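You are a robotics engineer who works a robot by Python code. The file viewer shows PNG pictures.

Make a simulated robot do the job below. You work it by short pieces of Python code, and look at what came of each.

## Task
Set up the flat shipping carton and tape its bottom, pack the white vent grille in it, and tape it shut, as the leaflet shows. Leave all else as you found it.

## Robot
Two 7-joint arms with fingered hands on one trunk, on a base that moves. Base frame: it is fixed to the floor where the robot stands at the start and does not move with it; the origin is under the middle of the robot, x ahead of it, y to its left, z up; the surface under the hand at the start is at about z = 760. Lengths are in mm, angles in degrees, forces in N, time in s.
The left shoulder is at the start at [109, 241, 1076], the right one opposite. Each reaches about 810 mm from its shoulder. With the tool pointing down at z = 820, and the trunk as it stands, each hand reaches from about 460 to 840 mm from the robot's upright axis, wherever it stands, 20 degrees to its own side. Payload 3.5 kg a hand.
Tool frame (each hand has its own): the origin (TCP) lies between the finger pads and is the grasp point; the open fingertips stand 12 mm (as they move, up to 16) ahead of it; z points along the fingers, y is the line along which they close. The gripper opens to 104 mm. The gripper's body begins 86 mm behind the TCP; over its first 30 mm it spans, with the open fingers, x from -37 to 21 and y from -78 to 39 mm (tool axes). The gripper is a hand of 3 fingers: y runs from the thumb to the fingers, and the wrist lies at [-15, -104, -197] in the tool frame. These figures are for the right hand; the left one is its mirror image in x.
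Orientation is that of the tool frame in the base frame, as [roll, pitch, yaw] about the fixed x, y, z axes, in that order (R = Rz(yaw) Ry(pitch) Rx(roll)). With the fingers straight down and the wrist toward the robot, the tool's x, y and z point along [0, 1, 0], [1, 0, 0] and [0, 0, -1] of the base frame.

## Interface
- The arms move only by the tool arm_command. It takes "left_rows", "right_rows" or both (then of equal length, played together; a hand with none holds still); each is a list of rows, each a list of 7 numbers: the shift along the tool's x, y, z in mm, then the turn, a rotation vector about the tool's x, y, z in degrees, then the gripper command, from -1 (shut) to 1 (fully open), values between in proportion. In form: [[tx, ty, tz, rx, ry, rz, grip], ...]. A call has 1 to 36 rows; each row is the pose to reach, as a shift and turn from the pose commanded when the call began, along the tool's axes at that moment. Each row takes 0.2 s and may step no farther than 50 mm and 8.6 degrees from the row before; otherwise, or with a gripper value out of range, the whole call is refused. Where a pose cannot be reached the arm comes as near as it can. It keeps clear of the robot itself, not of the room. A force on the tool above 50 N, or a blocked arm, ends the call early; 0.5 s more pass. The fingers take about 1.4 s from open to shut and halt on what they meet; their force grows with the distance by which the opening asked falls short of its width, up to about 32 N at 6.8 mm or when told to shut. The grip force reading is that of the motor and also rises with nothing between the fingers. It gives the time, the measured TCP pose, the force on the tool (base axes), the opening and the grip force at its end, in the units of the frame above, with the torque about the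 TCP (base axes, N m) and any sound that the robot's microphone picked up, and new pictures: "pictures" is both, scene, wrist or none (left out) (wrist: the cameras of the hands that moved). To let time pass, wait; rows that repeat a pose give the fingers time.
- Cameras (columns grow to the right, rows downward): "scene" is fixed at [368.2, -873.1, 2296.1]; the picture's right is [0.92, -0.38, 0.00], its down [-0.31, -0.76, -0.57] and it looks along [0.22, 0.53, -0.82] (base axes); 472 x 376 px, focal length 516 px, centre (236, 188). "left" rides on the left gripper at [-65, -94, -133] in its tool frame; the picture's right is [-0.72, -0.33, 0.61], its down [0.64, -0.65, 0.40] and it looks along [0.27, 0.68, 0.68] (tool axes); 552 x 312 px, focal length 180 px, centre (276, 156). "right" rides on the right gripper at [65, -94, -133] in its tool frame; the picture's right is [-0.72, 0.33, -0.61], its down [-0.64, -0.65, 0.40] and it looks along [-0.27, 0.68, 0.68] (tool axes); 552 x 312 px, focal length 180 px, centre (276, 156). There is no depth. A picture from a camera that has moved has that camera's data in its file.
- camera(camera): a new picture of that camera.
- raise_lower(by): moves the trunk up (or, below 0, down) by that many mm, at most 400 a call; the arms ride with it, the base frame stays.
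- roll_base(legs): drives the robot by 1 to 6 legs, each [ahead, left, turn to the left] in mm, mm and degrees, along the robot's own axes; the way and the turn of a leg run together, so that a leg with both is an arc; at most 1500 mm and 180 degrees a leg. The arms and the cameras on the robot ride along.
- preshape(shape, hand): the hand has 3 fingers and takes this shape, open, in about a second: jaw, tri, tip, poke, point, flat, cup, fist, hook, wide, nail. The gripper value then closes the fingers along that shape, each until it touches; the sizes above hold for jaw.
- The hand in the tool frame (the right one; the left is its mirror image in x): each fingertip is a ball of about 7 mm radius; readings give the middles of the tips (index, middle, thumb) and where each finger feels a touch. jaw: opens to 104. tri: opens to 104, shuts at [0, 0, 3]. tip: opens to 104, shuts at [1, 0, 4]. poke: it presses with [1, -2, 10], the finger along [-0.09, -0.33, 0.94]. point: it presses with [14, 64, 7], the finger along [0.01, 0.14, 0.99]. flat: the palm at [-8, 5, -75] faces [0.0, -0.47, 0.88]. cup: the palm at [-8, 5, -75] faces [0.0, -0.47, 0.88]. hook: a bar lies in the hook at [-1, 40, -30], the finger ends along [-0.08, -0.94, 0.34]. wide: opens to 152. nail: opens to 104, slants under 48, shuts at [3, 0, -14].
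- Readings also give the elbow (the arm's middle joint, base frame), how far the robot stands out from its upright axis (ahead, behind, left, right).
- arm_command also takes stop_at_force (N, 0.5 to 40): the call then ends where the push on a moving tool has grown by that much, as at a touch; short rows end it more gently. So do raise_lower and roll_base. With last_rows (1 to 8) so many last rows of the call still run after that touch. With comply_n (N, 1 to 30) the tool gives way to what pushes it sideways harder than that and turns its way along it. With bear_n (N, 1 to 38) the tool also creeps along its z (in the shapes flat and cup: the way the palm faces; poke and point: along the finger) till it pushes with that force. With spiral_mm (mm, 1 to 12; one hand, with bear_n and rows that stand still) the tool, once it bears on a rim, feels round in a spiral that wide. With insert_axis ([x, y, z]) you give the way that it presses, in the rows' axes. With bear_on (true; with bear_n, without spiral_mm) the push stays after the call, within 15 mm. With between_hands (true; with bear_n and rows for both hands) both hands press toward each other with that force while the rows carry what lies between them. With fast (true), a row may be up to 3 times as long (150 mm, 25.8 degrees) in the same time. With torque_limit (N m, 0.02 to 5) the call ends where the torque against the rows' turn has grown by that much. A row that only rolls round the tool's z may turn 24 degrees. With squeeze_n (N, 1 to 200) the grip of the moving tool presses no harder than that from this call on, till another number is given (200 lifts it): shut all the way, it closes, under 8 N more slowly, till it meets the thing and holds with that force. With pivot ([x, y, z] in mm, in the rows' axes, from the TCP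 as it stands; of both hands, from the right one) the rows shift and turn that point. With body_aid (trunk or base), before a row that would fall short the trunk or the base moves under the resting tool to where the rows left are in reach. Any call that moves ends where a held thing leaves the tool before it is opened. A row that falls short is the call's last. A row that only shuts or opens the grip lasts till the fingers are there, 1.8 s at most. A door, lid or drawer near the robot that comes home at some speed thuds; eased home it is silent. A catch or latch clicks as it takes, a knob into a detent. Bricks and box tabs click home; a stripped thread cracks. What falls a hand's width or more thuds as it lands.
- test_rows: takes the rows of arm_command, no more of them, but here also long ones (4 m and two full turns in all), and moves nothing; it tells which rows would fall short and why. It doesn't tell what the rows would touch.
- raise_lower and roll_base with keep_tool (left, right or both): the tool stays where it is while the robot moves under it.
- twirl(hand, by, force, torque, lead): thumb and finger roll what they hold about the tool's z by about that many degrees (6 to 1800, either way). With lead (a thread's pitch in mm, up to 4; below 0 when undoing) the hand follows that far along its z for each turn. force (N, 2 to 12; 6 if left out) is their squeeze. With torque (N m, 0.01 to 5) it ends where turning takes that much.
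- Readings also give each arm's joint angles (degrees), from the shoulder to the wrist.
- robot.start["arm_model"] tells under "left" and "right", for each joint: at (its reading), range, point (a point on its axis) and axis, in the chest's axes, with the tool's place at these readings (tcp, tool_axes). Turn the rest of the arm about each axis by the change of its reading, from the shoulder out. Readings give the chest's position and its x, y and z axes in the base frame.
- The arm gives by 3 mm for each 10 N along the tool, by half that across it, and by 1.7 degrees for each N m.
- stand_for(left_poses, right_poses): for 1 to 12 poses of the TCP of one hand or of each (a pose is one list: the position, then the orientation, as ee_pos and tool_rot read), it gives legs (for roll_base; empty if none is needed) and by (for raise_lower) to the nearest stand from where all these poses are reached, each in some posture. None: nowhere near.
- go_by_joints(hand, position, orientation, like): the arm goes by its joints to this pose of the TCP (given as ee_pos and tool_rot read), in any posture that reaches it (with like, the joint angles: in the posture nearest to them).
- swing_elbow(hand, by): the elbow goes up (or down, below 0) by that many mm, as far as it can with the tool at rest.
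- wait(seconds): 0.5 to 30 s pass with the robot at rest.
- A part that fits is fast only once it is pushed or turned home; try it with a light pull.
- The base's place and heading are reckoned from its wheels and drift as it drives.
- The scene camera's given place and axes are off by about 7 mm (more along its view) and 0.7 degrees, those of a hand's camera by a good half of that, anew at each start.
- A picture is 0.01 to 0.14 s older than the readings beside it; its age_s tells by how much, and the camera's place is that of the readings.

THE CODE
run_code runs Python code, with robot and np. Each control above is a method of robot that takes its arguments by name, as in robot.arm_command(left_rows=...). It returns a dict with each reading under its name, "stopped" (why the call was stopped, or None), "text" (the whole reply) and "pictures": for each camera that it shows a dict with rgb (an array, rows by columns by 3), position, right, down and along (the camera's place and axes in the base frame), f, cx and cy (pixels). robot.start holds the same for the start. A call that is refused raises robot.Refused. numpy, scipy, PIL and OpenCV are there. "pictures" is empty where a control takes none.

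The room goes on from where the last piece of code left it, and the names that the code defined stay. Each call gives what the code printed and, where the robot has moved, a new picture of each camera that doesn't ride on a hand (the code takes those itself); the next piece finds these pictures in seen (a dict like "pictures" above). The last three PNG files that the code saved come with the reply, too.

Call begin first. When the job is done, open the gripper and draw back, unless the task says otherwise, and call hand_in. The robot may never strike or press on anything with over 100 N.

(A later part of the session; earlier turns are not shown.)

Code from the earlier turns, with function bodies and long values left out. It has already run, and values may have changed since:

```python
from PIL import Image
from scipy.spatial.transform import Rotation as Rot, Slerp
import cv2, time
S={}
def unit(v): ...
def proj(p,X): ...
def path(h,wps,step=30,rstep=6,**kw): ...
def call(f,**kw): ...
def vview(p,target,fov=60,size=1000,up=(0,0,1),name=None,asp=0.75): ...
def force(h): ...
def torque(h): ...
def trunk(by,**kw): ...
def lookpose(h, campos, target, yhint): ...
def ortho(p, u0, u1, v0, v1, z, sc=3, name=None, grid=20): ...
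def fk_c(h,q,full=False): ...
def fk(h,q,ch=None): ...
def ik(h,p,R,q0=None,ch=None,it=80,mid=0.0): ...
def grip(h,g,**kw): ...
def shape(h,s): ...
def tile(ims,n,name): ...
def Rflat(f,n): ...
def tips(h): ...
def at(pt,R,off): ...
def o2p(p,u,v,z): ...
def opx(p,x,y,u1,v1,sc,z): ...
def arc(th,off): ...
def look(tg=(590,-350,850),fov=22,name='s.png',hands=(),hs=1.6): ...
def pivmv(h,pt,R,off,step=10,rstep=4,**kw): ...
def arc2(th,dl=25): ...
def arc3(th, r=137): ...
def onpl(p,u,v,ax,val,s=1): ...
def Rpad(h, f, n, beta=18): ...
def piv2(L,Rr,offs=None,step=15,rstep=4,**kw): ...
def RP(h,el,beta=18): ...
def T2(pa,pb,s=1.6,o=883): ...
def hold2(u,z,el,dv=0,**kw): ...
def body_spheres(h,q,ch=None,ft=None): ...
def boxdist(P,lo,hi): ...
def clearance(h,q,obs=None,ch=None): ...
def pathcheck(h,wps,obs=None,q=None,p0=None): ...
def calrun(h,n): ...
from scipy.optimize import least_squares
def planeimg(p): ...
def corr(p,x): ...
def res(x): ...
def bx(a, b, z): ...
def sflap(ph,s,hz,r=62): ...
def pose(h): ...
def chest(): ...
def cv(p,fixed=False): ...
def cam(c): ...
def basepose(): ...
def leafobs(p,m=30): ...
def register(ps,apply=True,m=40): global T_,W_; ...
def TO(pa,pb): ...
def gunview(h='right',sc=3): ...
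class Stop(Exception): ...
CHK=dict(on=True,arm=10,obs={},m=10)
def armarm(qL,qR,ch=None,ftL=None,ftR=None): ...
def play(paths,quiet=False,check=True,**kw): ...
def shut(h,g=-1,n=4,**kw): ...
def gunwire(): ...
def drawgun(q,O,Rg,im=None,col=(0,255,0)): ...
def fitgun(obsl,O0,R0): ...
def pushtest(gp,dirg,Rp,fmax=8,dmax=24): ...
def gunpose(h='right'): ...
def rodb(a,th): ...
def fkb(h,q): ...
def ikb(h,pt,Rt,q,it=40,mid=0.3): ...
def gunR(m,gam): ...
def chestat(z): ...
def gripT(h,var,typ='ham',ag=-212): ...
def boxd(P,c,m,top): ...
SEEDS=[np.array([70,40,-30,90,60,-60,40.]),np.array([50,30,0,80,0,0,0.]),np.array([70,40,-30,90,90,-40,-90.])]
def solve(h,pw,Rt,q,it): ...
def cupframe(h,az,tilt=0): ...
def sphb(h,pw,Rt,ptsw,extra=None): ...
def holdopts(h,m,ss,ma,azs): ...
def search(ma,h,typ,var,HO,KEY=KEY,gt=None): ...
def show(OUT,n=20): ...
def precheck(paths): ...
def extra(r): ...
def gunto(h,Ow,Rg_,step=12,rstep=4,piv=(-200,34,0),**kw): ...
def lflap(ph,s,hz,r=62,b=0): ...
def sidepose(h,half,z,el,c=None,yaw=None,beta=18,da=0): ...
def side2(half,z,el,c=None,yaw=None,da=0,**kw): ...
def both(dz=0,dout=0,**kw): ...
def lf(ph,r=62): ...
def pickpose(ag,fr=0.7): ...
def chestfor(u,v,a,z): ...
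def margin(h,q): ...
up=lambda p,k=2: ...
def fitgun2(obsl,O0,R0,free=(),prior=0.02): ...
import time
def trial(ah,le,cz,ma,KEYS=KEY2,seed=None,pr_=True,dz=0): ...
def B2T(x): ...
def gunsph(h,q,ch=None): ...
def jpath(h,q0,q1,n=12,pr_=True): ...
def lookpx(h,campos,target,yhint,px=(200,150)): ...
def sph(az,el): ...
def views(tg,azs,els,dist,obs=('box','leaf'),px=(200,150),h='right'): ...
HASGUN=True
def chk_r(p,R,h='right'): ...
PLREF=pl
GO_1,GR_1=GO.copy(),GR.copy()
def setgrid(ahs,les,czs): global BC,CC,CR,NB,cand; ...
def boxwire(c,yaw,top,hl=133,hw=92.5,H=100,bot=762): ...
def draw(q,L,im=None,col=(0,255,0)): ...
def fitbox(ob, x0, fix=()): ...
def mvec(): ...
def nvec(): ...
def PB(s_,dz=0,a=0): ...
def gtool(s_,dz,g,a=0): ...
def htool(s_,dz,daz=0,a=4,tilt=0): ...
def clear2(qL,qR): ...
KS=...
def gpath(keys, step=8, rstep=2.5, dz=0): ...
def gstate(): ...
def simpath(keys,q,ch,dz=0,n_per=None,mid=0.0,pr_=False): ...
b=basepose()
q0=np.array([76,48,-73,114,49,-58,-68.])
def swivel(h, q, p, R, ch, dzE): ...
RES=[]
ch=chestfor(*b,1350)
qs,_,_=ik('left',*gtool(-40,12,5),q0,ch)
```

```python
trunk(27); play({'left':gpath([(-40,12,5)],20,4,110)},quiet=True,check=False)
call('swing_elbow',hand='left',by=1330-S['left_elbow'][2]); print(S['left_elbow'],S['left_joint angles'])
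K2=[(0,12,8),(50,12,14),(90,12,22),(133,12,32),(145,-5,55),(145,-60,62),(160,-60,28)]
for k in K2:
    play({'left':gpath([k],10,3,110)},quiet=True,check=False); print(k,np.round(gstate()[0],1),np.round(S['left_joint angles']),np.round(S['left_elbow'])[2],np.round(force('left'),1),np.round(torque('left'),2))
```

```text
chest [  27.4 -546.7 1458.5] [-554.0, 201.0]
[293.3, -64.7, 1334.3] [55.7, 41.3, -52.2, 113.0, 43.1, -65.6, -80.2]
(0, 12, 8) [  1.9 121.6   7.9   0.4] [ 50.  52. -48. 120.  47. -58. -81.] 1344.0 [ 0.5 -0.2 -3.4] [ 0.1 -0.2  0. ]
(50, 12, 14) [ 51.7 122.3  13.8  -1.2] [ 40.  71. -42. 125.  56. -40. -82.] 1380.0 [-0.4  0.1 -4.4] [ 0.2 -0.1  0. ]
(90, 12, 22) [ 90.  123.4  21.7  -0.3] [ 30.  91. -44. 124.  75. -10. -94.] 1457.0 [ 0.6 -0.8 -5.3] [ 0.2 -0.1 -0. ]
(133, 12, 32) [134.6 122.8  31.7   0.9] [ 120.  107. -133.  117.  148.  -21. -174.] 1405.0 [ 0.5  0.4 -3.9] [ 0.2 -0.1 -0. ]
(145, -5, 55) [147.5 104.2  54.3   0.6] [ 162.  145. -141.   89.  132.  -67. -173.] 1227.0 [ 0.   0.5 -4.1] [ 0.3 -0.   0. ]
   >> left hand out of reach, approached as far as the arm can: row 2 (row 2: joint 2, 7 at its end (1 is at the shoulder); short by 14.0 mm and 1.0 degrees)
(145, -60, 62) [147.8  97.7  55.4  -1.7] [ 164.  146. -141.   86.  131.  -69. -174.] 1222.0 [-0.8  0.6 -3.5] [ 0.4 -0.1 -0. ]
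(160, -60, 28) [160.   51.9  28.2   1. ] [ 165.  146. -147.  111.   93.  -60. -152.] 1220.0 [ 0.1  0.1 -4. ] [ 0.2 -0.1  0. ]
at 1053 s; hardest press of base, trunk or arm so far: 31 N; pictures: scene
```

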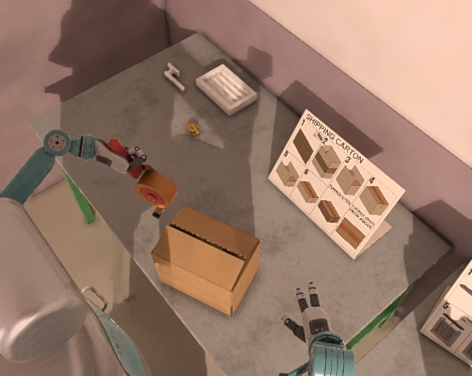

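```python
for k in [(145,-5,55),(133,12,32),(90,12,22),(50,12,14),(0,12,8),(-40,12,5)]:
    play({'left':gpath([k],20,4,110)},quiet=True,check=False)
print(np.round(S['left_joint angles']),S['left_elbow'])
t0=time.time()
for cz in (1380,1430,1480):
    ch=chestfor(*b,cz); qs,_,_=ik('left',*gtool(-40,12,5),q0,ch)
    for de in (0,60,120):
        q=swivel('left',qs,*gtool(-40,12,5),ch,de)
        for gs in ((10,18,26,35),(15,28,36,42)):
            keys=[(-40,12,5),(0,12,gs[0]),(50,12,gs[1]),(90,12,gs[2]),(133,12,gs[3]),(145,-5,55),(145,-60,60),(160,-60,28)]
            mm,em,o=simpath(keys,q,ch); o=np.array(o)
            print(cz,de,round(fk('left',q,ch)[2][3][2]),gs,round(mm),round(em),'j5',np.round(o[:,4]),'j6',np.round(o[:,5]))
print(time.time()-t0)
```

```text
[ 105.   46. -115.  114.   41.  -39.  -42.] [308.8, -44.4, 1506.3]
1380 0 1304 (10, 18, 26, 35) 18 0 j5 [39. 39. 40. 37. 52. 64. 41.] j6 [-43. -21.   3.  28.  73.  91.  26.]
1380 0 1304 (15, 28, 36, 42) 19 0 j5 [ 36. -10. -20. -18. -12. -13. -24.] j6 [-35.  -3.  18.  36.  58.  73.  22.]
1380 60 1364 (10, 18, 26, 35) 10 0 j5 [34. 31. 29. 30. 52. 71. 37.] j6 [-37. -19.   2.  27.  73.  96.  25.]
1380 60 1364 (15, 28, 36, 42) 19 0 j5 [  29.  -41. -122. -127. -129. -135. -130.] j6 [-30.  -4. -28. -49. -72. -82. -29.]
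1380 120 1424 (10, 18, 26, 35) 2 0 j5 [25. 20. 25. 27. 53. 74. 34.] j6 [-31. -17.   2.  26.  73.  98.  24.]
1380 120 1424 (15, 28, 36, 42) 19 0 j5 [  18.  -51. -130. -135. -129. -121. -136.] j6 [-27.  -5. -24. -44. -72. -89. -27.]
1430 0 1331 (10, 18, 26, 35) 21 0 j5 [ 30.  22. -12. -12.  -6. -10. -16.] j6 [-38. -17.   3.  26.  63.  82.  24.]
1430 0 1331 (15, 28, 36, 42) 24 0 j5 [ 25.  -8.  -8.  -7.  -3.  -8. -13.] j6 [-30.  -1.  20.  37.  63.  82.  24.]
1430 60 1390 (10, 18, 26, 35) 23 0 j5 [ 22.   8. -66. -54. -37. -37. -59.] j6 [-33. -16.   7.  38.  70.  87.  37.]
1430 60 1390 (15, 28, 36, 42) 24 0 j5 [ 14. -48. -47. -40. -31. -31. -51.] j6 [-27.  -1.  26.  45.  68.  85.  33.]
1430 120 1451 (10, 18, 26, 35) 22 0 j5 [  10.   -7. -107. -132. -128. -123. -130.] j6 [-30. -16. -10. -35. -77. -93. -32.]
1430 120 1451 (15, 28, 36, 42) 23 0 j5 [   1.  -82. -125. -131. -129. -127. -131.] j6 [-26.  -9. -30. -49. -76. -92. -32.]
1480 0 1357 (10, 18, 26, 35) 17 13 j5 [ 21.   8.  -9.  -5.  -3. -11. -13.] j6 [-33. -14.   6.  29.  70.  95.  28.]
1480 0 1357 (15, 28, 36, 42) 17 13 j5 [ 15.  -9.  -7.  -3.  -3. -11. -13.] j6 [-26.   3.  23.  41.  70.  95.  28.]
1480 60 1417 (10, 18, 26, 35) 17 13 j5 [  9. -13. -51. -43. -30. -32. -47.] j6 [-30. -14.   9.  36.  74.  97.  35.]
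1480 60 1417 (15, 28, 36, 42) 17 13 j5 [  0. -51. -44. -37. -29. -32. -46.] j6 [-24.   4.  30.  48.  73.  97.  35.]
1480 120 1477 (10, 18, 26, 35) 15 12 j5 [  -5.  -31. -108. -129. -124. -118. -126.] j6 [ -30.  -16.  -16.  -40.  -83. -100.  -38.]
1480 120 1477 (15, 28, 36, 42) 15 12 j5 [ -15.  -95. -123. -129. -125. -119. -126.] j6 [ -26.  -15.  -35.  -54.  -83. -100.  -38.]
1.3463945388793945
at 1062 s; hardest press of base, trunk or arm so far: 31 N; pictures: scene
```

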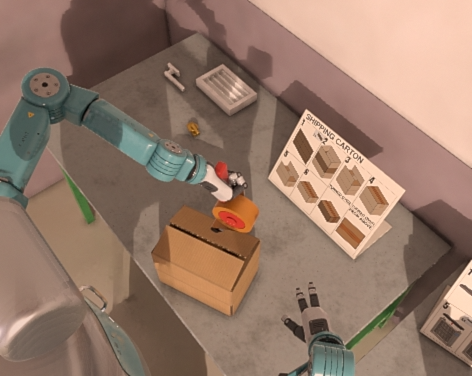

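```python
for db in ((0,0),(25,0),(25,-25),(40,-15)):
  for cz in (1400,1430):
    ch=chestfor(b[0]+db[0],b[1]+db[1],b[2],cz); qs,_,_=ik('left',*gtool(-40,12,5),q0,ch); q=swivel('left',qs,*gtool(-40,12,5),ch,40)
    for g in (-5,-15):
        mm,em,o=simpath([(-40,12,5),(-125,12,0),(-145,0,g),(-145,-55,g),(-160,-55,g)],q,ch)
        keys=[(-40,12,5),(0,12,10),(50,12,18),(90,12,26),(133,12,35),(145,-5,55),(145,-60,60),(160,-60,28)]
        m2,e2_,o2=simpath(keys,q,ch)
        print(db,cz,g,round(mm),round(em),np.round(o[-1]),'| second',round(m2),round(e2_),np.round(np.array(o2)[:,4]))
```

```text
(0, 0) 1400 -5 32 0 [ 76.  12. -97.  74.  40. -48. -59.] | second 20 0 [  31.   25. -113. -137. -127. -118. -133.]
(0, 0) 1400 -15 20 0 [  76.   -3. -100.   52.   52.  -50.  -73.] | second 20 0 [  31.   25. -113. -137. -127. -118. -133.]
(0, 0) 1430 -5 34 0 [ 73.  11. -99.  70.  37. -45. -58.] | second 23 0 [ 25.  13. -41. -38. -26. -27. -44.]
(0, 0) 1430 -15 18 0 [  73.   -5. -101.   46.   51.  -46.  -74.] | second 23 0 [ 25.  13. -41. -38. -26. -27. -44.]
(25, 0) 1400 -5 26 0 [ 75.  14. -98.  81.  36. -52. -54.] | second 2 0 [ 28.  18. -50. -21.  56.  77.  41.]
(25, 0) 1400 -15 24 0 [  77.    1. -100.   62.   47.  -54.  -66.] | second 2 0 [ 28.  18. -50. -21.  56.  77.  41.]
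(25, 0) 1430 -5 29 0 [ 72.  13. -99.  78.  33. -49. -53.] | second 18 0 [  21.    5. -101. -127. -128. -127. -127.]
(25, 0) 1430 -15 22 0 [  73.   -1. -101.   58.   45.  -51.  -66.] | second 18 0 [  21.    5. -101. -127. -128. -127. -127.]
(25, -25) 1400 -5 26 0 [ 76.  19. -98.  85.  36. -51. -55.] | second 2 0 [30. 25.  9. 13. 57. 81. 34.]
(25, -25) 1400 -15 26 0 [  77.    6. -101.   68.   47.  -54.  -65.] | second 2 0 [30. 25.  9. 13. 57. 81. 34.]
(25, -25) 1430 -5 28 0 [ 73.  17. -99.  82.  33. -48. -53.] | second 17 0 [  22.    6. -120. -132. -128. -124. -132.]
(25, -25) 1430 -15 27 0 [  74.    4. -102.   64.   45.  -51.  -65.] | second 17 0 [  22.    6. -120. -132. -128. -124. -132.]
(40, -15) 1400 -5 22 0 [ 75.  18. -98.  88.  34. -53. -52.] | second 2 0 [ 27.  17. -22. -18.  55.  78.  36.]
(40, -15) 1400 -15 22 0 [  77.    5. -101.   71.   45.  -56.  -62.] | second 2 0 [ 27.  17. -22. -18.  55.  78.  36.]
(40, -15) 1430 -5 25 0 [ 72.  17. -99.  84.  30. -51. -51.] | second 14 0 [  19.   -1. -113. -133. -125. -115. -129.]
(40, -15) 1430 -15 25 0 [  74.    4. -102.   67.   42.  -53.  -62.] | second 14 0 [  19.   -1. -113. -133. -125. -115. -129.]
at 1062 s; hardest press of base, trunk or arm so far: 31 N; pictures: none, as the robot has not moved
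```

```python
play({'left':gpath([(-40,12,5)],20,4,110)},quiet=True,check=False)
trunk(82); play({'left':gpath([(-40,12,5)],20,4,110)},quiet=True,check=False)
call('swing_elbow',hand='left',by=1520-S['left_elbow'][2]); print(S['left_elbow'],S['left_joint angles'])
K1=[(-125,12,-5),(-145,0,-15),(-165,-55,-15),(-145,-55,-15),(-145,0,-15),(-125,12,-5),(-40,12,5)]
K2=[(0,12,10),(50,12,18),(90,12,26),(133,12,35),(145,-5,55),(145,-60,60),(160,-60,28)]
for k in K1+K2:
    play({'left':gpath([k],12,3,110)},quiet=True,check=False); print(k,np.round(gstate()[0],1),np.round(S['left_joint angles']),np.round(S['left_elbow'])[2],np.round(force('left'),1),np.round(torque('left'),2).tolist())
```

```text
chest [  25.  -547.6 1545.1] [-639.0, 115.0]
[310.1, -49.2, 1519.0] [85.5, 45.0, -108.3, 108.1, 26.3, -37.7, -40.9]
(-125, 12, -5) [-124.1  122.9   -5.1   -1.7] [  88.   17. -110.   82.   46.  -44.  -51.] 1527.0 [ 0.8 -0.3 -3.9] [0.02, -0.23, 0.02]
(-145, 0, -15) [-145.1  109.4  -14.9   -2.5] [  85.   -1. -111.   56.   62.  -46.  -69.] 1509.0 [-0.2  0.1 -4.4] [-0.03, -0.24, 0.02]
(-165, -55, -15) [-164.2   52.6  -14.9   -2.2] [  74.  -10. -105.   35.   60.  -41.  -80.] 1457.0 [ 0.2 -0.  -4.5] [-0.07, -0.25, -0.01]
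(-145, -55, -15) [-145.1   54.8  -14.9   -2.3] [  73.   -3. -101.   47.   51.  -45.  -75.] 1452.0 [-0.2 -0.5 -3.7] [-0.06, -0.23, 0.01]
(-145, 0, -15) [-144.7  108.6  -14.9   -1.2] [ 77.   1. -96.  56.  51. -53. -76.] 1476.0 [ 0.4  1.  -3.8] [-0.05, -0.26, 0.04]
(-125, 12, -5) [-124.7  122.9   -5.2   -1.7] [ 77.  19. -93.  82.  42. -51. -63.] 1481.0 [-0.2  0.3 -3.7] [-0.02, -0.23, -0.02]
(-40, 12, 5) [-38.7 122.5   4.8  -1.1] [ 71.  47. -90. 108.  31. -43. -56.] 1473.0 [-0.3 -0.3 -4.5] [0.05, -0.2, 0.01]
(0, 12, 10) [  2.2 124.    9.9  -2.1] [ 67.  60. -88. 115.  28. -34. -55.] 1480.0 [-0.2  0.7 -4.1] [0.04, -0.16, 0.02]
(50, 12, 18) [ 52.6 121.8  17.7  -0.3] [ 57.  76. -83. 118.  20. -15. -48.] 1494.0 [-0.1 -0.4 -3.9] [0.11, -0.15, -0.01]
(90, 12, 26) [ 93.4 124.   25.5  -1.8] [ -7.  81. -21. 115.  -4.   3. -29.] 1488.0 [ 1.3 -0.2 -4.9] [0.2, -0.14, -0.04]
(133, 12, 35) [135.5 123.1  34.4   0.2] [-41.  70.  15. 105.  -5.  26. -31.] 1456.0 [-0.6  0.8 -4.7] [0.23, -0.12, 0.0]
(145, -5, 55) [146.8 105.5  54.5  -2. ] [-23.  56.   3.  72.  -2.  62. -33.] 1379.0 [ 1.3  0.1 -3.8] [0.35, -0.1, 0.03]
(145, -60, 60) [148.1  50.   59.5  -3. ] [ -2.  46.  -8.  40.  -8.  83. -35.] 1330.0 [ 0.   0.5 -3.7] [0.35, -0.11, -0.01]
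(160, -60, 28) [164.3  50.3  27.6  -1.2] [-27.  68.  -2.  98. -13.  24. -32.] 1428.0 [ 0.2  0.4 -4.4] [0.17, -0.1, -0.01]
at 1089 s; hardest press of base, trunk or arm so far: 31 N; pictures: scene
```

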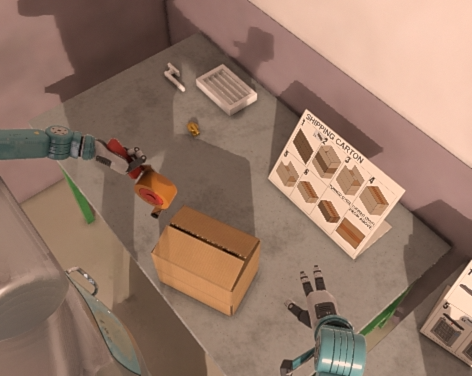

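```python
for k in [(145,-5,55),(133,12,35),(90,12,26),(50,12,18),(0,12,10),(-40,12,5),(-125,12,-5)]:
    play({'left':gpath([k],15,3,110)},quiet=True,check=False); print(k,np.round(S['left_joint angles']),np.round(S['left_elbow'])[2])
play({'left':gpath([(-150,110,-8)],15,3,110)},quiet=True,check=False)
trunk(1432-chest()[0][2]); print(gstate()[0],S['left_joint angles'],S['left_elbow'])
q=np.array(S['left_joint angles'],float); QL=[]
KS=[(-170,100,-15),(-165,-55,-15),(-145,-55,-15),(-145,0,-15),(-125,12,-5),(-80,12,0),(-40,12,5),(0,12,10),(25,12,14),(50,12,18)]
for k in KS:
    q,e1,e2_=ik('left',*gtool(*k),q,it=60); QL.append(q)
for s_ in (90,60,30,-60,-90):
    for daz in (-30,-15,0):
        qR,e1,e2_=ik('right',*htool(s_,0,daz),SEEDS[0],it=60,mid=0.3)
        print(s_,daz,np.round(qR),round(e1),[round(min(clear2(q,qR))) for q in QL])
```

```text
(145, -5, 55) [-23.  55.   4.  72.  -4.  62. -33.] 1372.0
(133, 12, 35) [-40.  70.  15. 105.  -8.  26. -28.] 1455.0
(90, 12, 26) [ -8.  80. -20. 115. -10.   3. -23.] 1482.0
(50, 12, 18) [ 65.  76. -92. 119.  12. -16. -40.] 1502.0
(0, 12, 10) [ 75.  59. -97. 115.  25. -33. -48.] 1495.0
(-40, 12, 5) [ 78.  46. -98. 108.  30. -41. -50.] 1492.0
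(-125, 12, -5) [  82.   19. -100.   82.   43.  -49.  -58.] 1498.0
chest [  29.7 -546.4 1430.8] [-526.0, 228.0]
[-148.5  102.9   -8.    -1.2] [79.3, 11.4, -76.3, 76.7, 46.2, -67.6, -76.8] [412.1, -192.8, 1377.8]
90 -30 [  47.  -21. -100.   46.   13.  -54.   61.] 51 [156, 73, 77, 113, 97, 52, 12, -24, -19, -14]
90 -15 [ 42. -21. -83.  41.  12. -41.  31.] 24 [145, 63, 64, 101, 113, 71, 33, -4, -23, -26]
90 0 [ 46. -21. -82.  34.  34. -31.   0.] 17 [117, 45, 46, 85, 91, 62, 27, -1, -17, -17]
60 -30 [ 46. -21. -96.  44.  11. -52.  58.] 22 [144, 65, 69, 104, 90, 46, 7, -24, -30, -14]
60 -15 [ 44. -20. -85.  41.  16. -40.  30.] 0 [133, 57, 56, 94, 106, 64, 27, -7, -18, -24]
60 0 [ 49. -21. -85.  31.  44. -29.  -6.] 0 [99, 40, 40, 81, 84, 43, 10, -16, -22, -22]
30 -30 [ 42. -19. -85.  47.   4. -51.  49.] 0 [131, 64, 67, 104, 82, 38, 0, -19, -25, -5]
30 -15 [ 44. -14. -83.  47.  17. -41.  27.] 0 [106, 54, 57, 96, 78, 36, 2, -17, -24, -6]
30 0 [ 49. -15. -82.  37.  43. -30.  -7.] 0 [75, 38, 39, 81, 62, 22, -7, -22, -23, -7]
-60 -30 [ 42.  -4. -78.  60.   7. -51.  41.] 0 [53, 60, 52, 19, -4, -22, -5, 11, 31, 56]
-60 -15 [ 44.  -1. -76.  57.  22. -40.  16.] 0 [35, 49, 47, 20, -3, -21, -9, 15, 40, 67]
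-60 0 [ 49.  -3. -76.  45.  52. -32. -20.] 0 [14, 28, 20, 20, -2, -23, -15, 18, 46, 74]
-90 -30 [ 41.  -0. -75.  63.   9. -50.  38.] 0 [33, 45, 28, -4, -20, -14, 1, 28, 53, 81]
-90 -15 [ 44.   2. -73.  58.  25. -39.  12.] 0 [18, 47, 29, -1, -18, -15, 2, 36, 64, 93]
-90 0 [ 49.  -0. -74.  45.  56. -32. -27.] 0 [-1, 18, 14, -1, -25, -24, 2, 43, 72, 99]
at 1103 s; hardest press of base, trunk or arm so far: 31 N; pictures: scene
```

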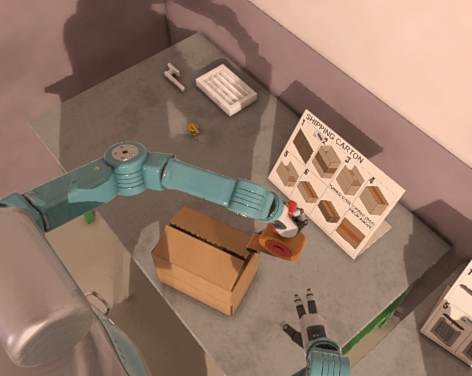

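```python
_precheck0=precheck
def precheck(paths):
    _precheck0(paths)
    if not HASGUN: return
    q={h:np.array(S[h+'_joint angles'],float) for h in('left','right')}; n=len(next(iter(paths.values()))); d0=clear2(q['left'],q['right'])[0]
    for i in sorted(set(list(range(0,n,max(1,n//10)))+[n-1])):
        for h,ps in paths.items(): q[h],e1,e2_=ik(h,ps[i][0],ps[i][1],q[h],it=25)
        d=clear2(q['left'],q['right'])[0]
        if d<min(CHK['gun'],d0-2): raise Stop(f'gun near right arm {d:.0f} row {i}/{n}')
CHK['gun']=12; BOXOBS=CHK['obs'].pop('box',None)
play({'left':gpath([(-170,130,-12)],20,4)},quiet=True)
path('right',[htool(-130,110,-10,-190),htool(-20,90,-15,-130),htool(40,65,-15,4)],step=25)
print(tips('right')-PB(0)); s=look(PB(0),26,hands=('left','right'))
```

```text
right p [ 456.  -390.8  997.6] z [0.14, -0.1, -0.99] y [0.67, 0.74, 0.02] F [-0.1 -0.4 -0.2] T [0.03, -0.02, -0.02] w 59.9 gf 0.1 j [ 43 -12 -73  62  14 -55  22]
[[ 10.1  47.1  67. ]
 [ 39.   34.8  67.4]
 [-54.   30.4  70.6]]
at 1110 s; hardest press of base, trunk or arm so far: 31 N; pictures: scene, s.png, h.png
```

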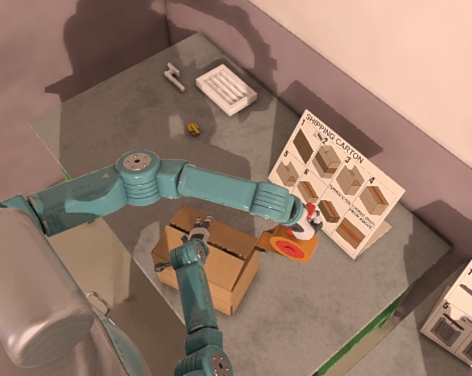

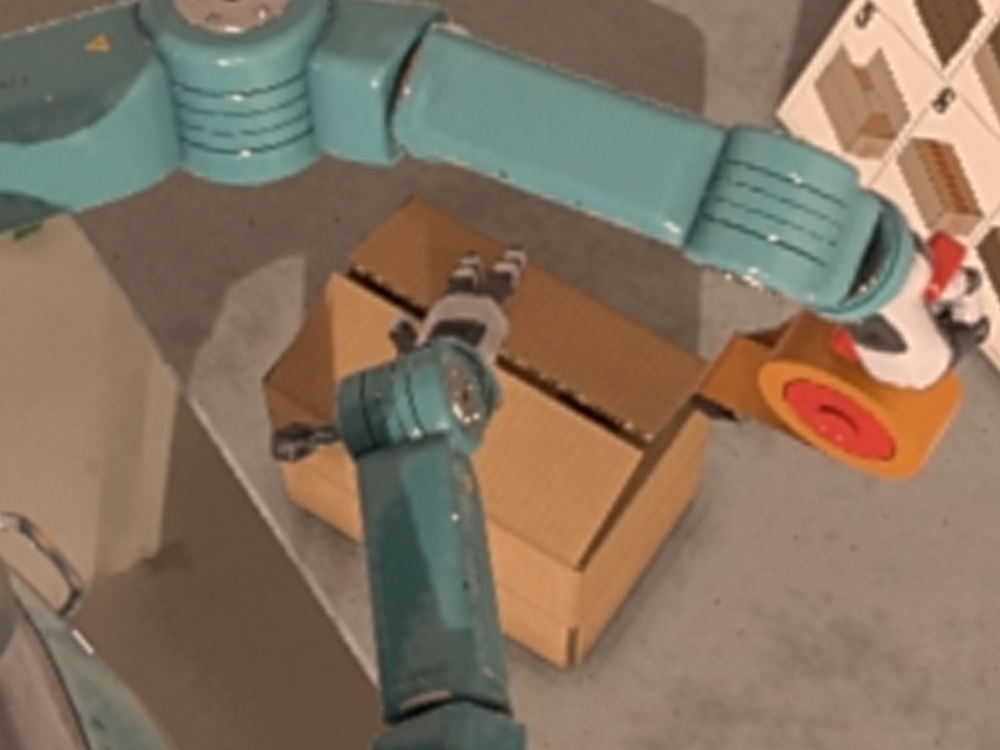

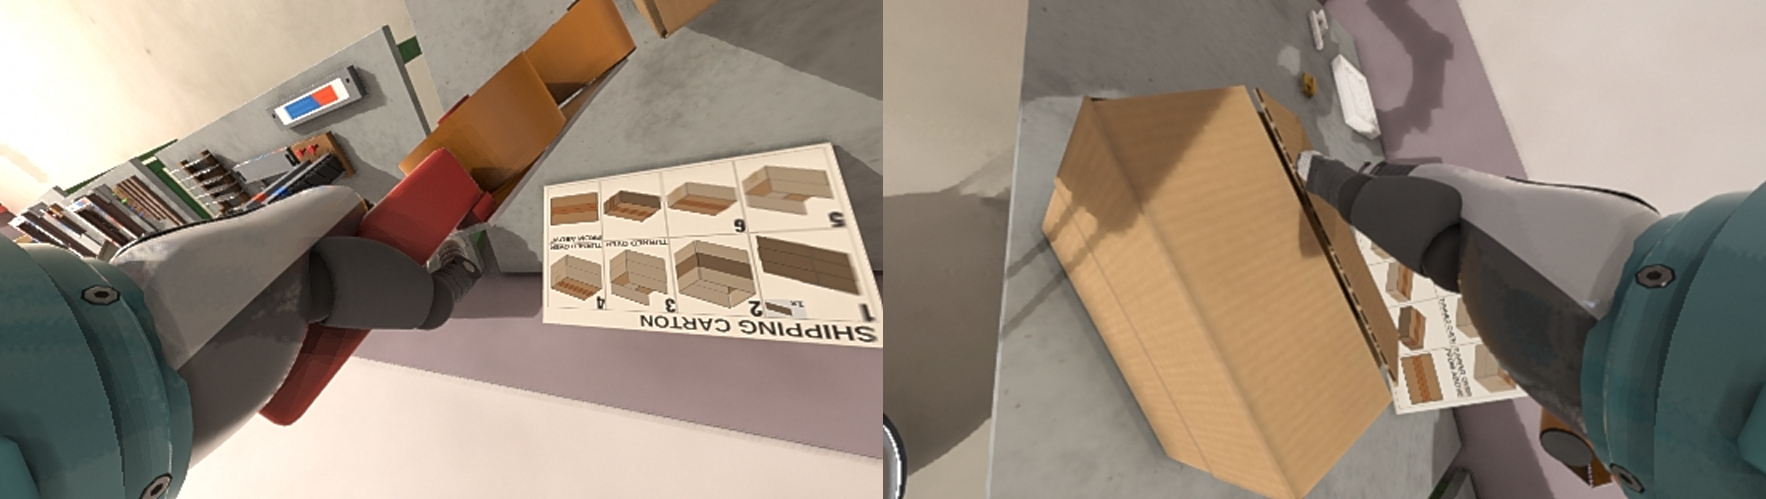

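```python
pl=cam('left'); B=cam('right'); O,Rg=gunpose('left')
def lview(p,name=None):
    # fixed virtual view in the left tool frame
    pp,R=p['pose']; return vview(p,pp+R@(GO_1+GR_1@np.array([-90,30,0])),60,800,up=R@GR_1@np.array([0,1,0.]),asp=1,name=name)
V0=lview(PLREF); V1=lview(pl); Vs=vview(s,O+Rg@np.array([-100,30,0]),12,800,asp=1); VB=vview(B,O+Rg@np.array([-20,10,0]),30,800,asp=1)
pp,R=PLREF['pose']
tile([drawgun(V0,pp+R@GO_1,R@GR_1),drawgun(V1,O,Rg),drawgun(Vs,O,Rg),drawgun(VB,O,Rg)],2,'a.png')
print(S['left_fingertips'],S['left_touch'],force('left'),torque('left'))
```

```text
[[-4.6, -11.7, -49.8], [9.4, -5.8, -49.8], [-24.2, 15.5, -19.2]] [[-5.0, -10.9, -52.3], [5.9, -10.9, -52.4], [-11.8, -22.1, -56.8]] [ 0.8 -0.1 -4.2] [-0.  -0.2  0. ]
at 1110 s; hardest press of base, trunk or arm so far: 31 N; pictures: a.png
```

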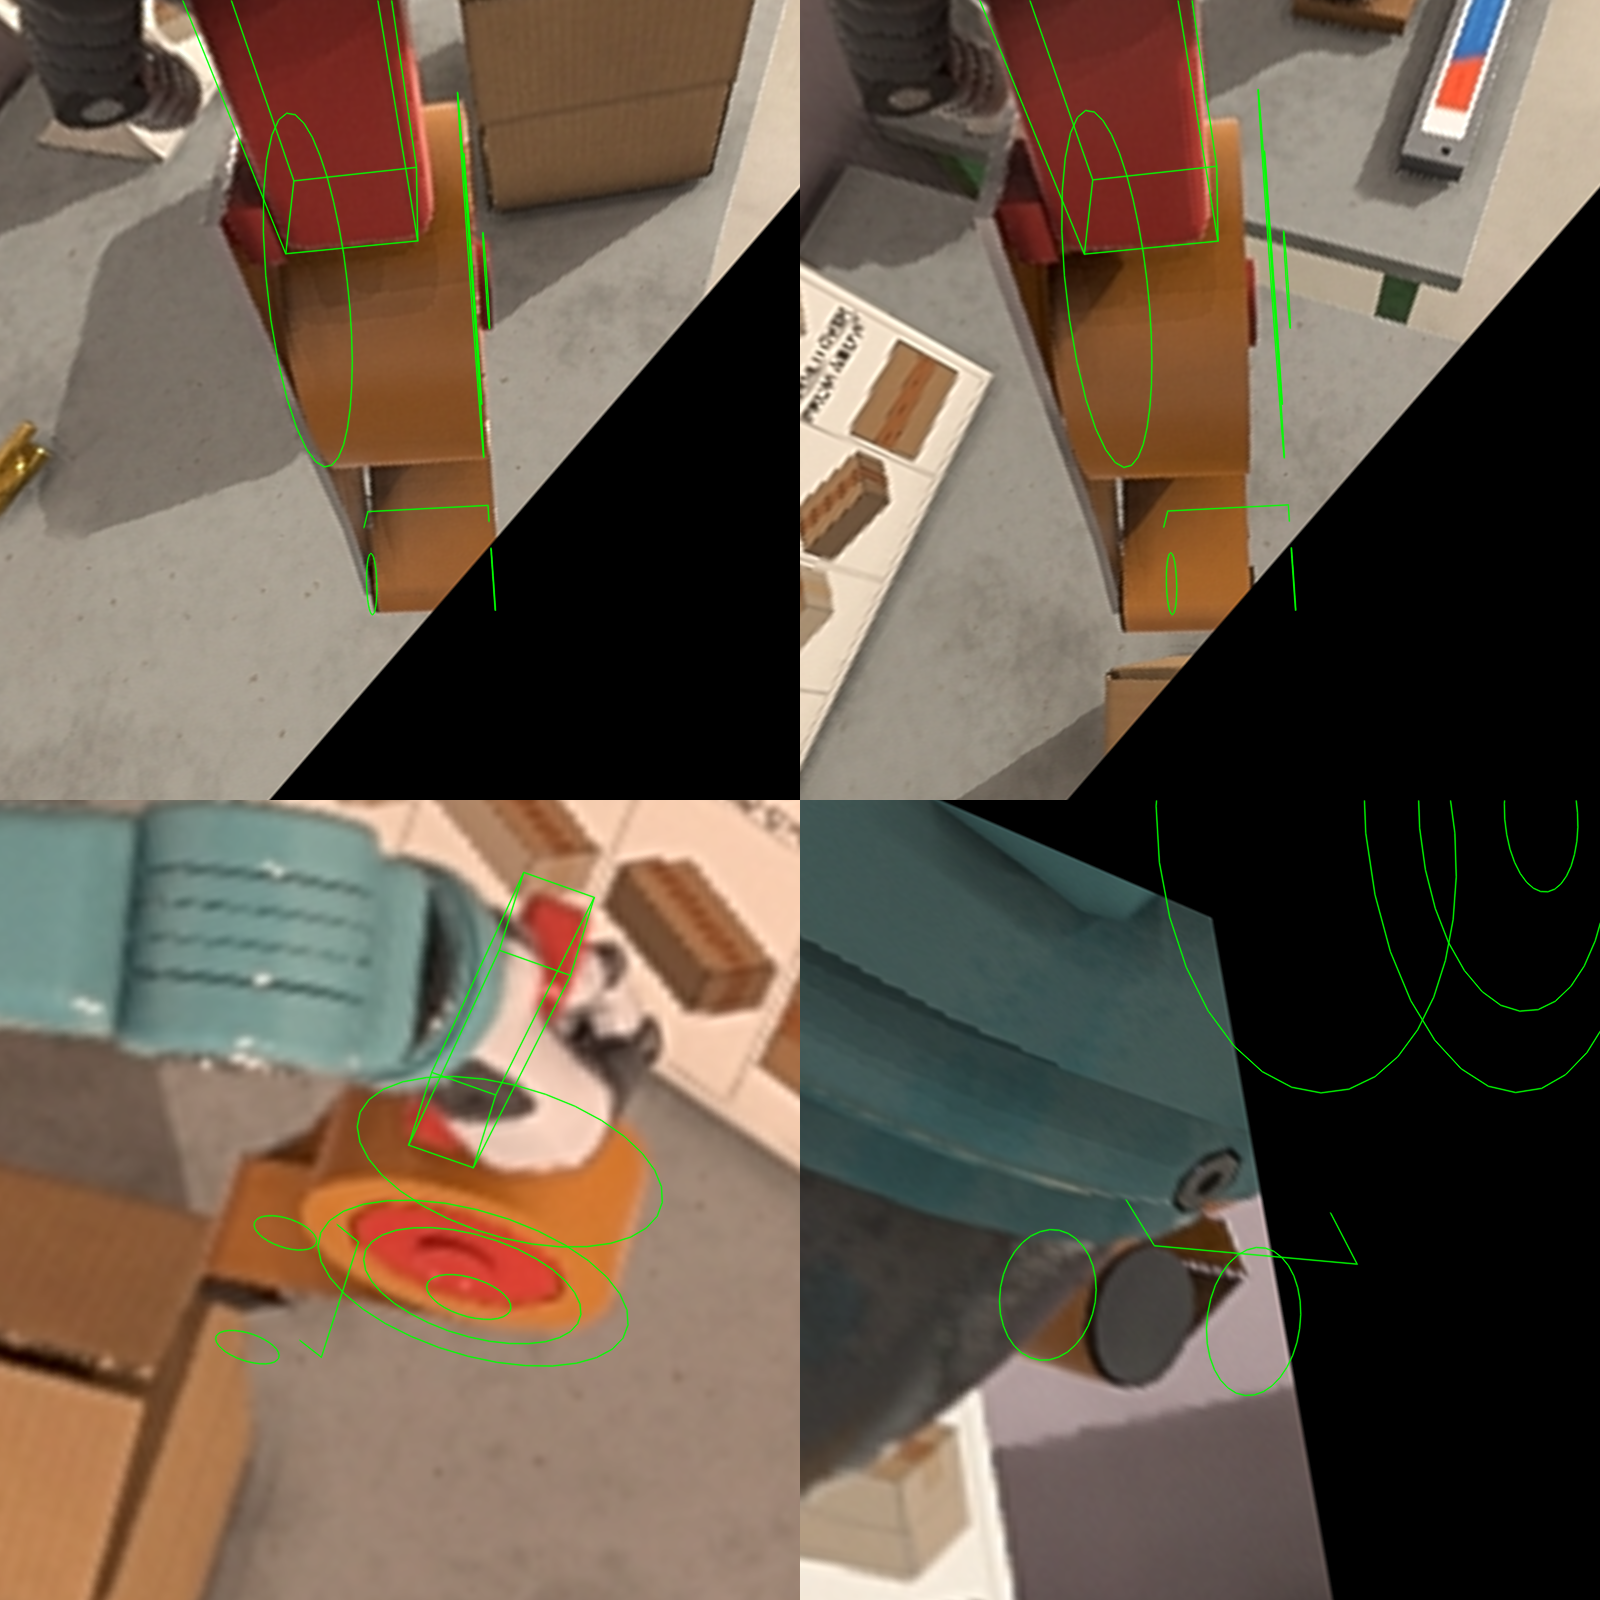

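```python
from scipy.ndimage import map_coordinates, gaussian_filter1d
def ltool(p):
    # left picture with camera data in the tool frame
    pp,R=p['pose']; q=dict(p); q['position']=R.T@(p['position']-pp)
    for k in('right','down','along'): q[k]=R.T@p[k]
    return q
LT0=ltool(PLREF)
def lv(p):
    q=dict(LT0); q['rgb']=p['rgb']; return vview(q,GO_1+GR_1@np.array([-90,30,0]),60,800,up=GR_1@np.array([0,1,0.]),asp=1)
V0=lv(PLREF); Cg=GR_1.T@(V0['position']-GO_1); print('camera in gun frame',Cg)
def lift(px,plane):
    d=GR_1.T@(V0['along']+V0['right']*(px[0]-400)/V0['f']+V0['down']*(px[1]-400)/V0['f']); ax,val=plane
    return Cg+d*(val-Cg[ax])/d[ax]
def liftcyl(px,c0,r):
    d=GR_1.T@(V0['along']+V0['right']*(px[0]-400)/V0['f']+V0['down']*(px[1]-400)/V0['f']); o=Cg[:2]-np.array(c0); A_=d[:2]@d[:2]; B_=o@d[:2]; D=B_*B_-A_*(o@o-r*r)
    return Cg+d*(-B_-np.sqrt(max(D,0)))/A_
Image.fromarray(cv2.resize(V0['rgb'][:680,120:600],None,fx=2,fy=2,interpolation=cv2.INTER_CUBIC)).save('a.png')
Image.fromarray(cv2.resize(lv(pl)['rgb'][:680,120:600],None,fx=2,fy=2,interpolation=cv2.INTER_CUBIC)).save('b.png')
```

```text
camera in gun frame [-270.4  -78.1   25.1]
at 1110 s; hardest press of base, trunk or arm so far: 31 N; pictures: a.png, b.png
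```

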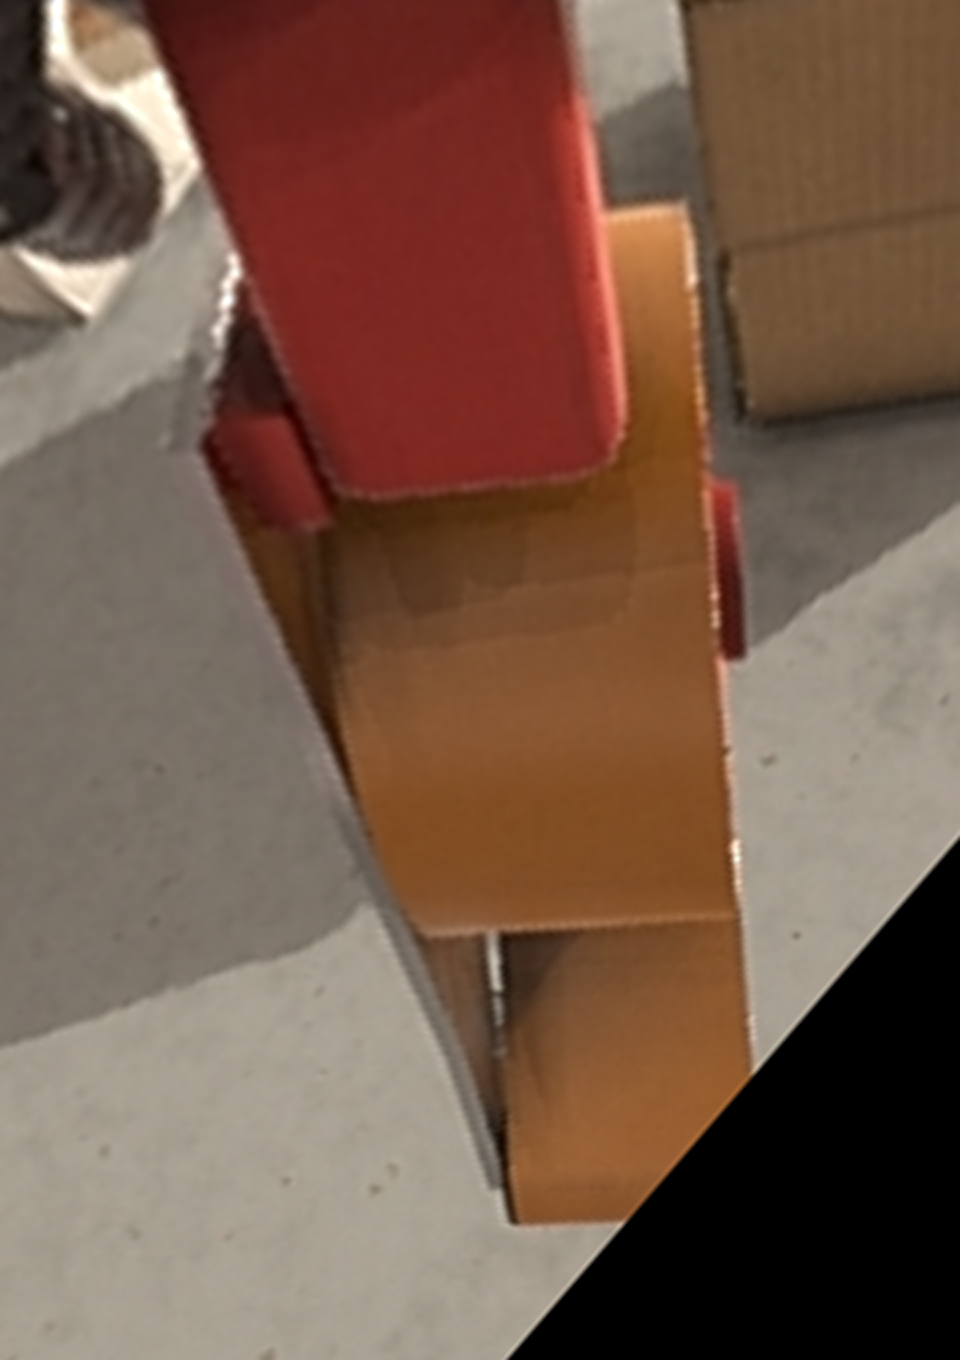

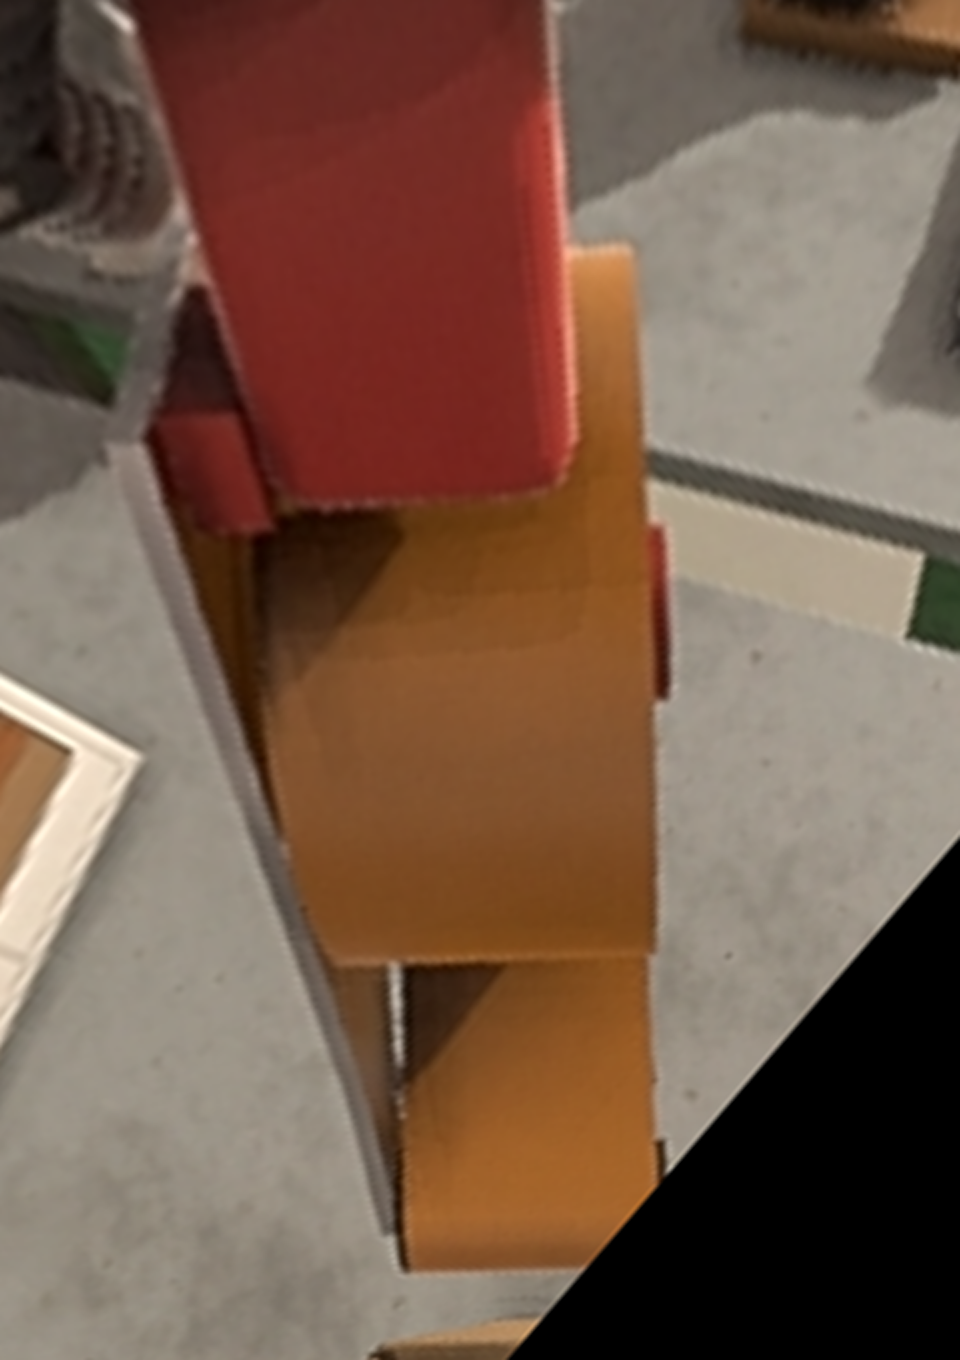

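```python
def _d(px): return GR_1.T@(V0['along']+V0['right']*(px[0]-400)/V0['f']+V0['down']*(px[1]-400)/V0['f'])
def lifttape(px):
    d=_d(px); n=np.array([93,48,0.]); return Cg+d*(n@(np.array([-10.5,-5.5,0])-Cg))/(n@d)
RC=[-105.2,61.1]
EDG=[((160,40),(320,460),10,lambda p:lift(p,(1,23))),((603,215),(625,400),5,lambda p:lift(p,(1,43))),((575,20),(595,170),4,lambda p:lift(p,(1,43))),((360,498),(580,478),8,lambda p:lift(p,(1,23))),
 ((620,208),(676,204),4,lambda p:liftcyl(p,RC,53.5)),((692,240),(708,460),6,lambda p:liftcyl(p,RC,53.5)),((722,690),(737,890),6,lambda p:liftcyl(p,RC,53.5)),((440,933),(720,915),8,lambda p:liftcyl(p,RC,53.5)),
 ((742,945),(751,1050),5,lifttape),((508,1130),(512,1210),4,lambda p:liftcyl(p,[0,0],12)),((525,1222),(605,1222),6,lambda p:liftcyl(p,[0,0],12)),((215,480),(405,905),8,lambda p:lift(p,(2,-26))),
 ((228,412),(280,412),3,lambda p:lift(p,(0,-178))),((728,658),(742,658),2,lambda p:liftcyl(p,RC,14)),((718,482),(735,482),2,lambda p:liftcyl(p,RC,14))]
EP=[];ET=[]
for a_,b_,n,f in EDG:
    a_=np.array([a_[0]/2+120,a_[1]/2]); b_=np.array([b_[0]/2+120,b_[1]/2]); t=unit(b_-a_)
    for x in np.linspace(a_,b_,n):
        P=f(x); d=_d(x); d2=_d(x+t); EP.append(P); ET.append(Cg+d2*np.linalg.norm(P-Cg)/np.linalg.norm(d2))
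EP=np.array(EP);ET=np.array(ET)
def feat(V):
    im=V['rgb'].astype(np.float32)+8; s_=im.sum(2); return np.dstack([(im[...,0]-im[...,1])/s_*3,(im[...,1]-im[...,2])/s_*3,np.log(s_)*0.25])
def profiles(F,go,gr,w):
    x=proj(V0,go+EP@gr.T); t=proj(V0,go+ET@gr.T)-x; t/=np.linalg.norm(t,axis=1,keepdims=True); n=np.c_[-t[:,1],t[:,0]]; k=np.arange(-w-8,w+9); pr_=0
    for j in(-4,0,4):
        X=x[:,None]+n[:,None]*k[None,:,None]+t[:,None]*j-0.5
        pr_=pr_+np.stack([map_coordinates(F[...,c],[X[...,1],X[...,0]],order=1,mode='nearest') for c in range(3)],-1)/3
    g=gaussian_filter1d(pr_,2.0,axis=1,order=1)
    return x,n,k[8:-8],g[:,8:-8],pr_[:,:-16],pr_[:,16:]
x,n,k,g,lo_,hi_=profiles(feat(V0),GO_1,GR_1,4); i=np.linalg.norm(g,axis=2).argmax(1); ar=np.arange(len(i))
EOFF=k[i].astype(float); ELO=lo_[ar,i]; EHI=hi_[ar,i]; ESIDE=np.linalg.norm(ELO[:,:2],axis=1)>np.linalg.norm(EHI[:,:2],axis=1); EIN=np.where(ESIDE[:,None],ELO,EHI); EG=g[ar,i]
PIV=np.array([-225,34,0.])
def seat(x,go,gr):
    R=gr@Rot.from_rotvec(np.radians(x[3:])).as_matrix(); return go+gr@(PIV+x[:3])-R@PIV,R
def track(p,go,gr,ws=(24,14,8,5),name=None,pri=(0.6,0.6,0.6,0.15,0.1,0.1)):
    V=lv(p); F=feat(V); xx=np.zeros(6)
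    for w in ws:
        x,n,k,g,lo_,hi_=profiles(F,*seat(xx,go,gr),w+4); inn=np.where(ESIDE[:,None,None],lo_,hi_)
        sc=np.maximum(np.einsum('nkc,nc->nk',g,EG/np.linalg.norm(EG,axis=1,keepdims=True)),0.5*np.linalg.norm(g,axis=2))*np.exp(-(((inn-EIN[:,None])*[1,1,0.5])**2).sum(2)/0.25**2)*np.exp(-((k[None]-EOFF[:,None])/(1.2*w))**2)
        i=sc.argmax(1); y=x+n*(k[i]-EOFF)[:,None]; wt=np.clip(sc[ar,i]/0.012,0,1)
        def rs(z):
            o,R=seat(z,go,gr); return np.r_[((proj(V0,o+EP@R.T)-y)*n).sum(1)*wt/1.5,z*np.array(pri)]
        s_=least_squares(rs,xx,loss='cauchy',f_scale=max(1,w/8)); xx=s_.x
    o,R=seat(xx,go,gr); inl=(np.abs(s_.fun[:-6])<1.5)&(wt>0.5)
    if name:
        im=V['rgb'].copy()
        for a_,ok in zip(proj(V0,o+EP@R.T),inl): cv2.circle(im,(int(a_[0]),int(a_[1])),2,(0,255,0) if ok else (0,0,255),-1)
        Image.fromarray(im).save(name)
    return o,R,inl.mean()
def dseat(o,R,o0=None,R0=None):
    o0=GO_1 if o0 is None else o0; R0=GR_1 if R0 is None else R0
    return np.round(R0.T@(o-o0),1),np.round(np.degrees(Rot.from_matrix(R0.T@R).as_rotvec()),1)
o,R,f=track(PLREF,GO_1,GR_1); print(dseat(o,R),f)
o,R=seat(np.array([0,0,0,0,4,-1.5]),GO_1,GR_1)
for it in range(3):
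    o,R,f=track(pl,o,R,name='a.png'); print(dseat(o,R),f)
pp,Rp=pose('left'); O,Rg=pp+Rp@o,Rp@R
tile([drawgun(Vs,O,Rg),drawgun(VB,O,Rg)],2,'b.png')
```

```text
(array([-0., -0.,  0.]), array([-0.1, -0. , -0. ])) 1.0
(array([ -2.6,  -9.1, -20.1]), array([ 0. ,  5.1, -2.5])) 0.9753086419753086
(array([ -2.5,  -9.1, -20.1]), array([-0. ,  5.1, -2.5])) 0.9876543209876543
(array([ -2.5,  -9.1, -20.1]), array([ 0.1,  5.1, -2.5])) 0.9753086419753086
at 1110 s; hardest press of base, trunk or arm so far: 31 N; pictures: a.png, b.png
```

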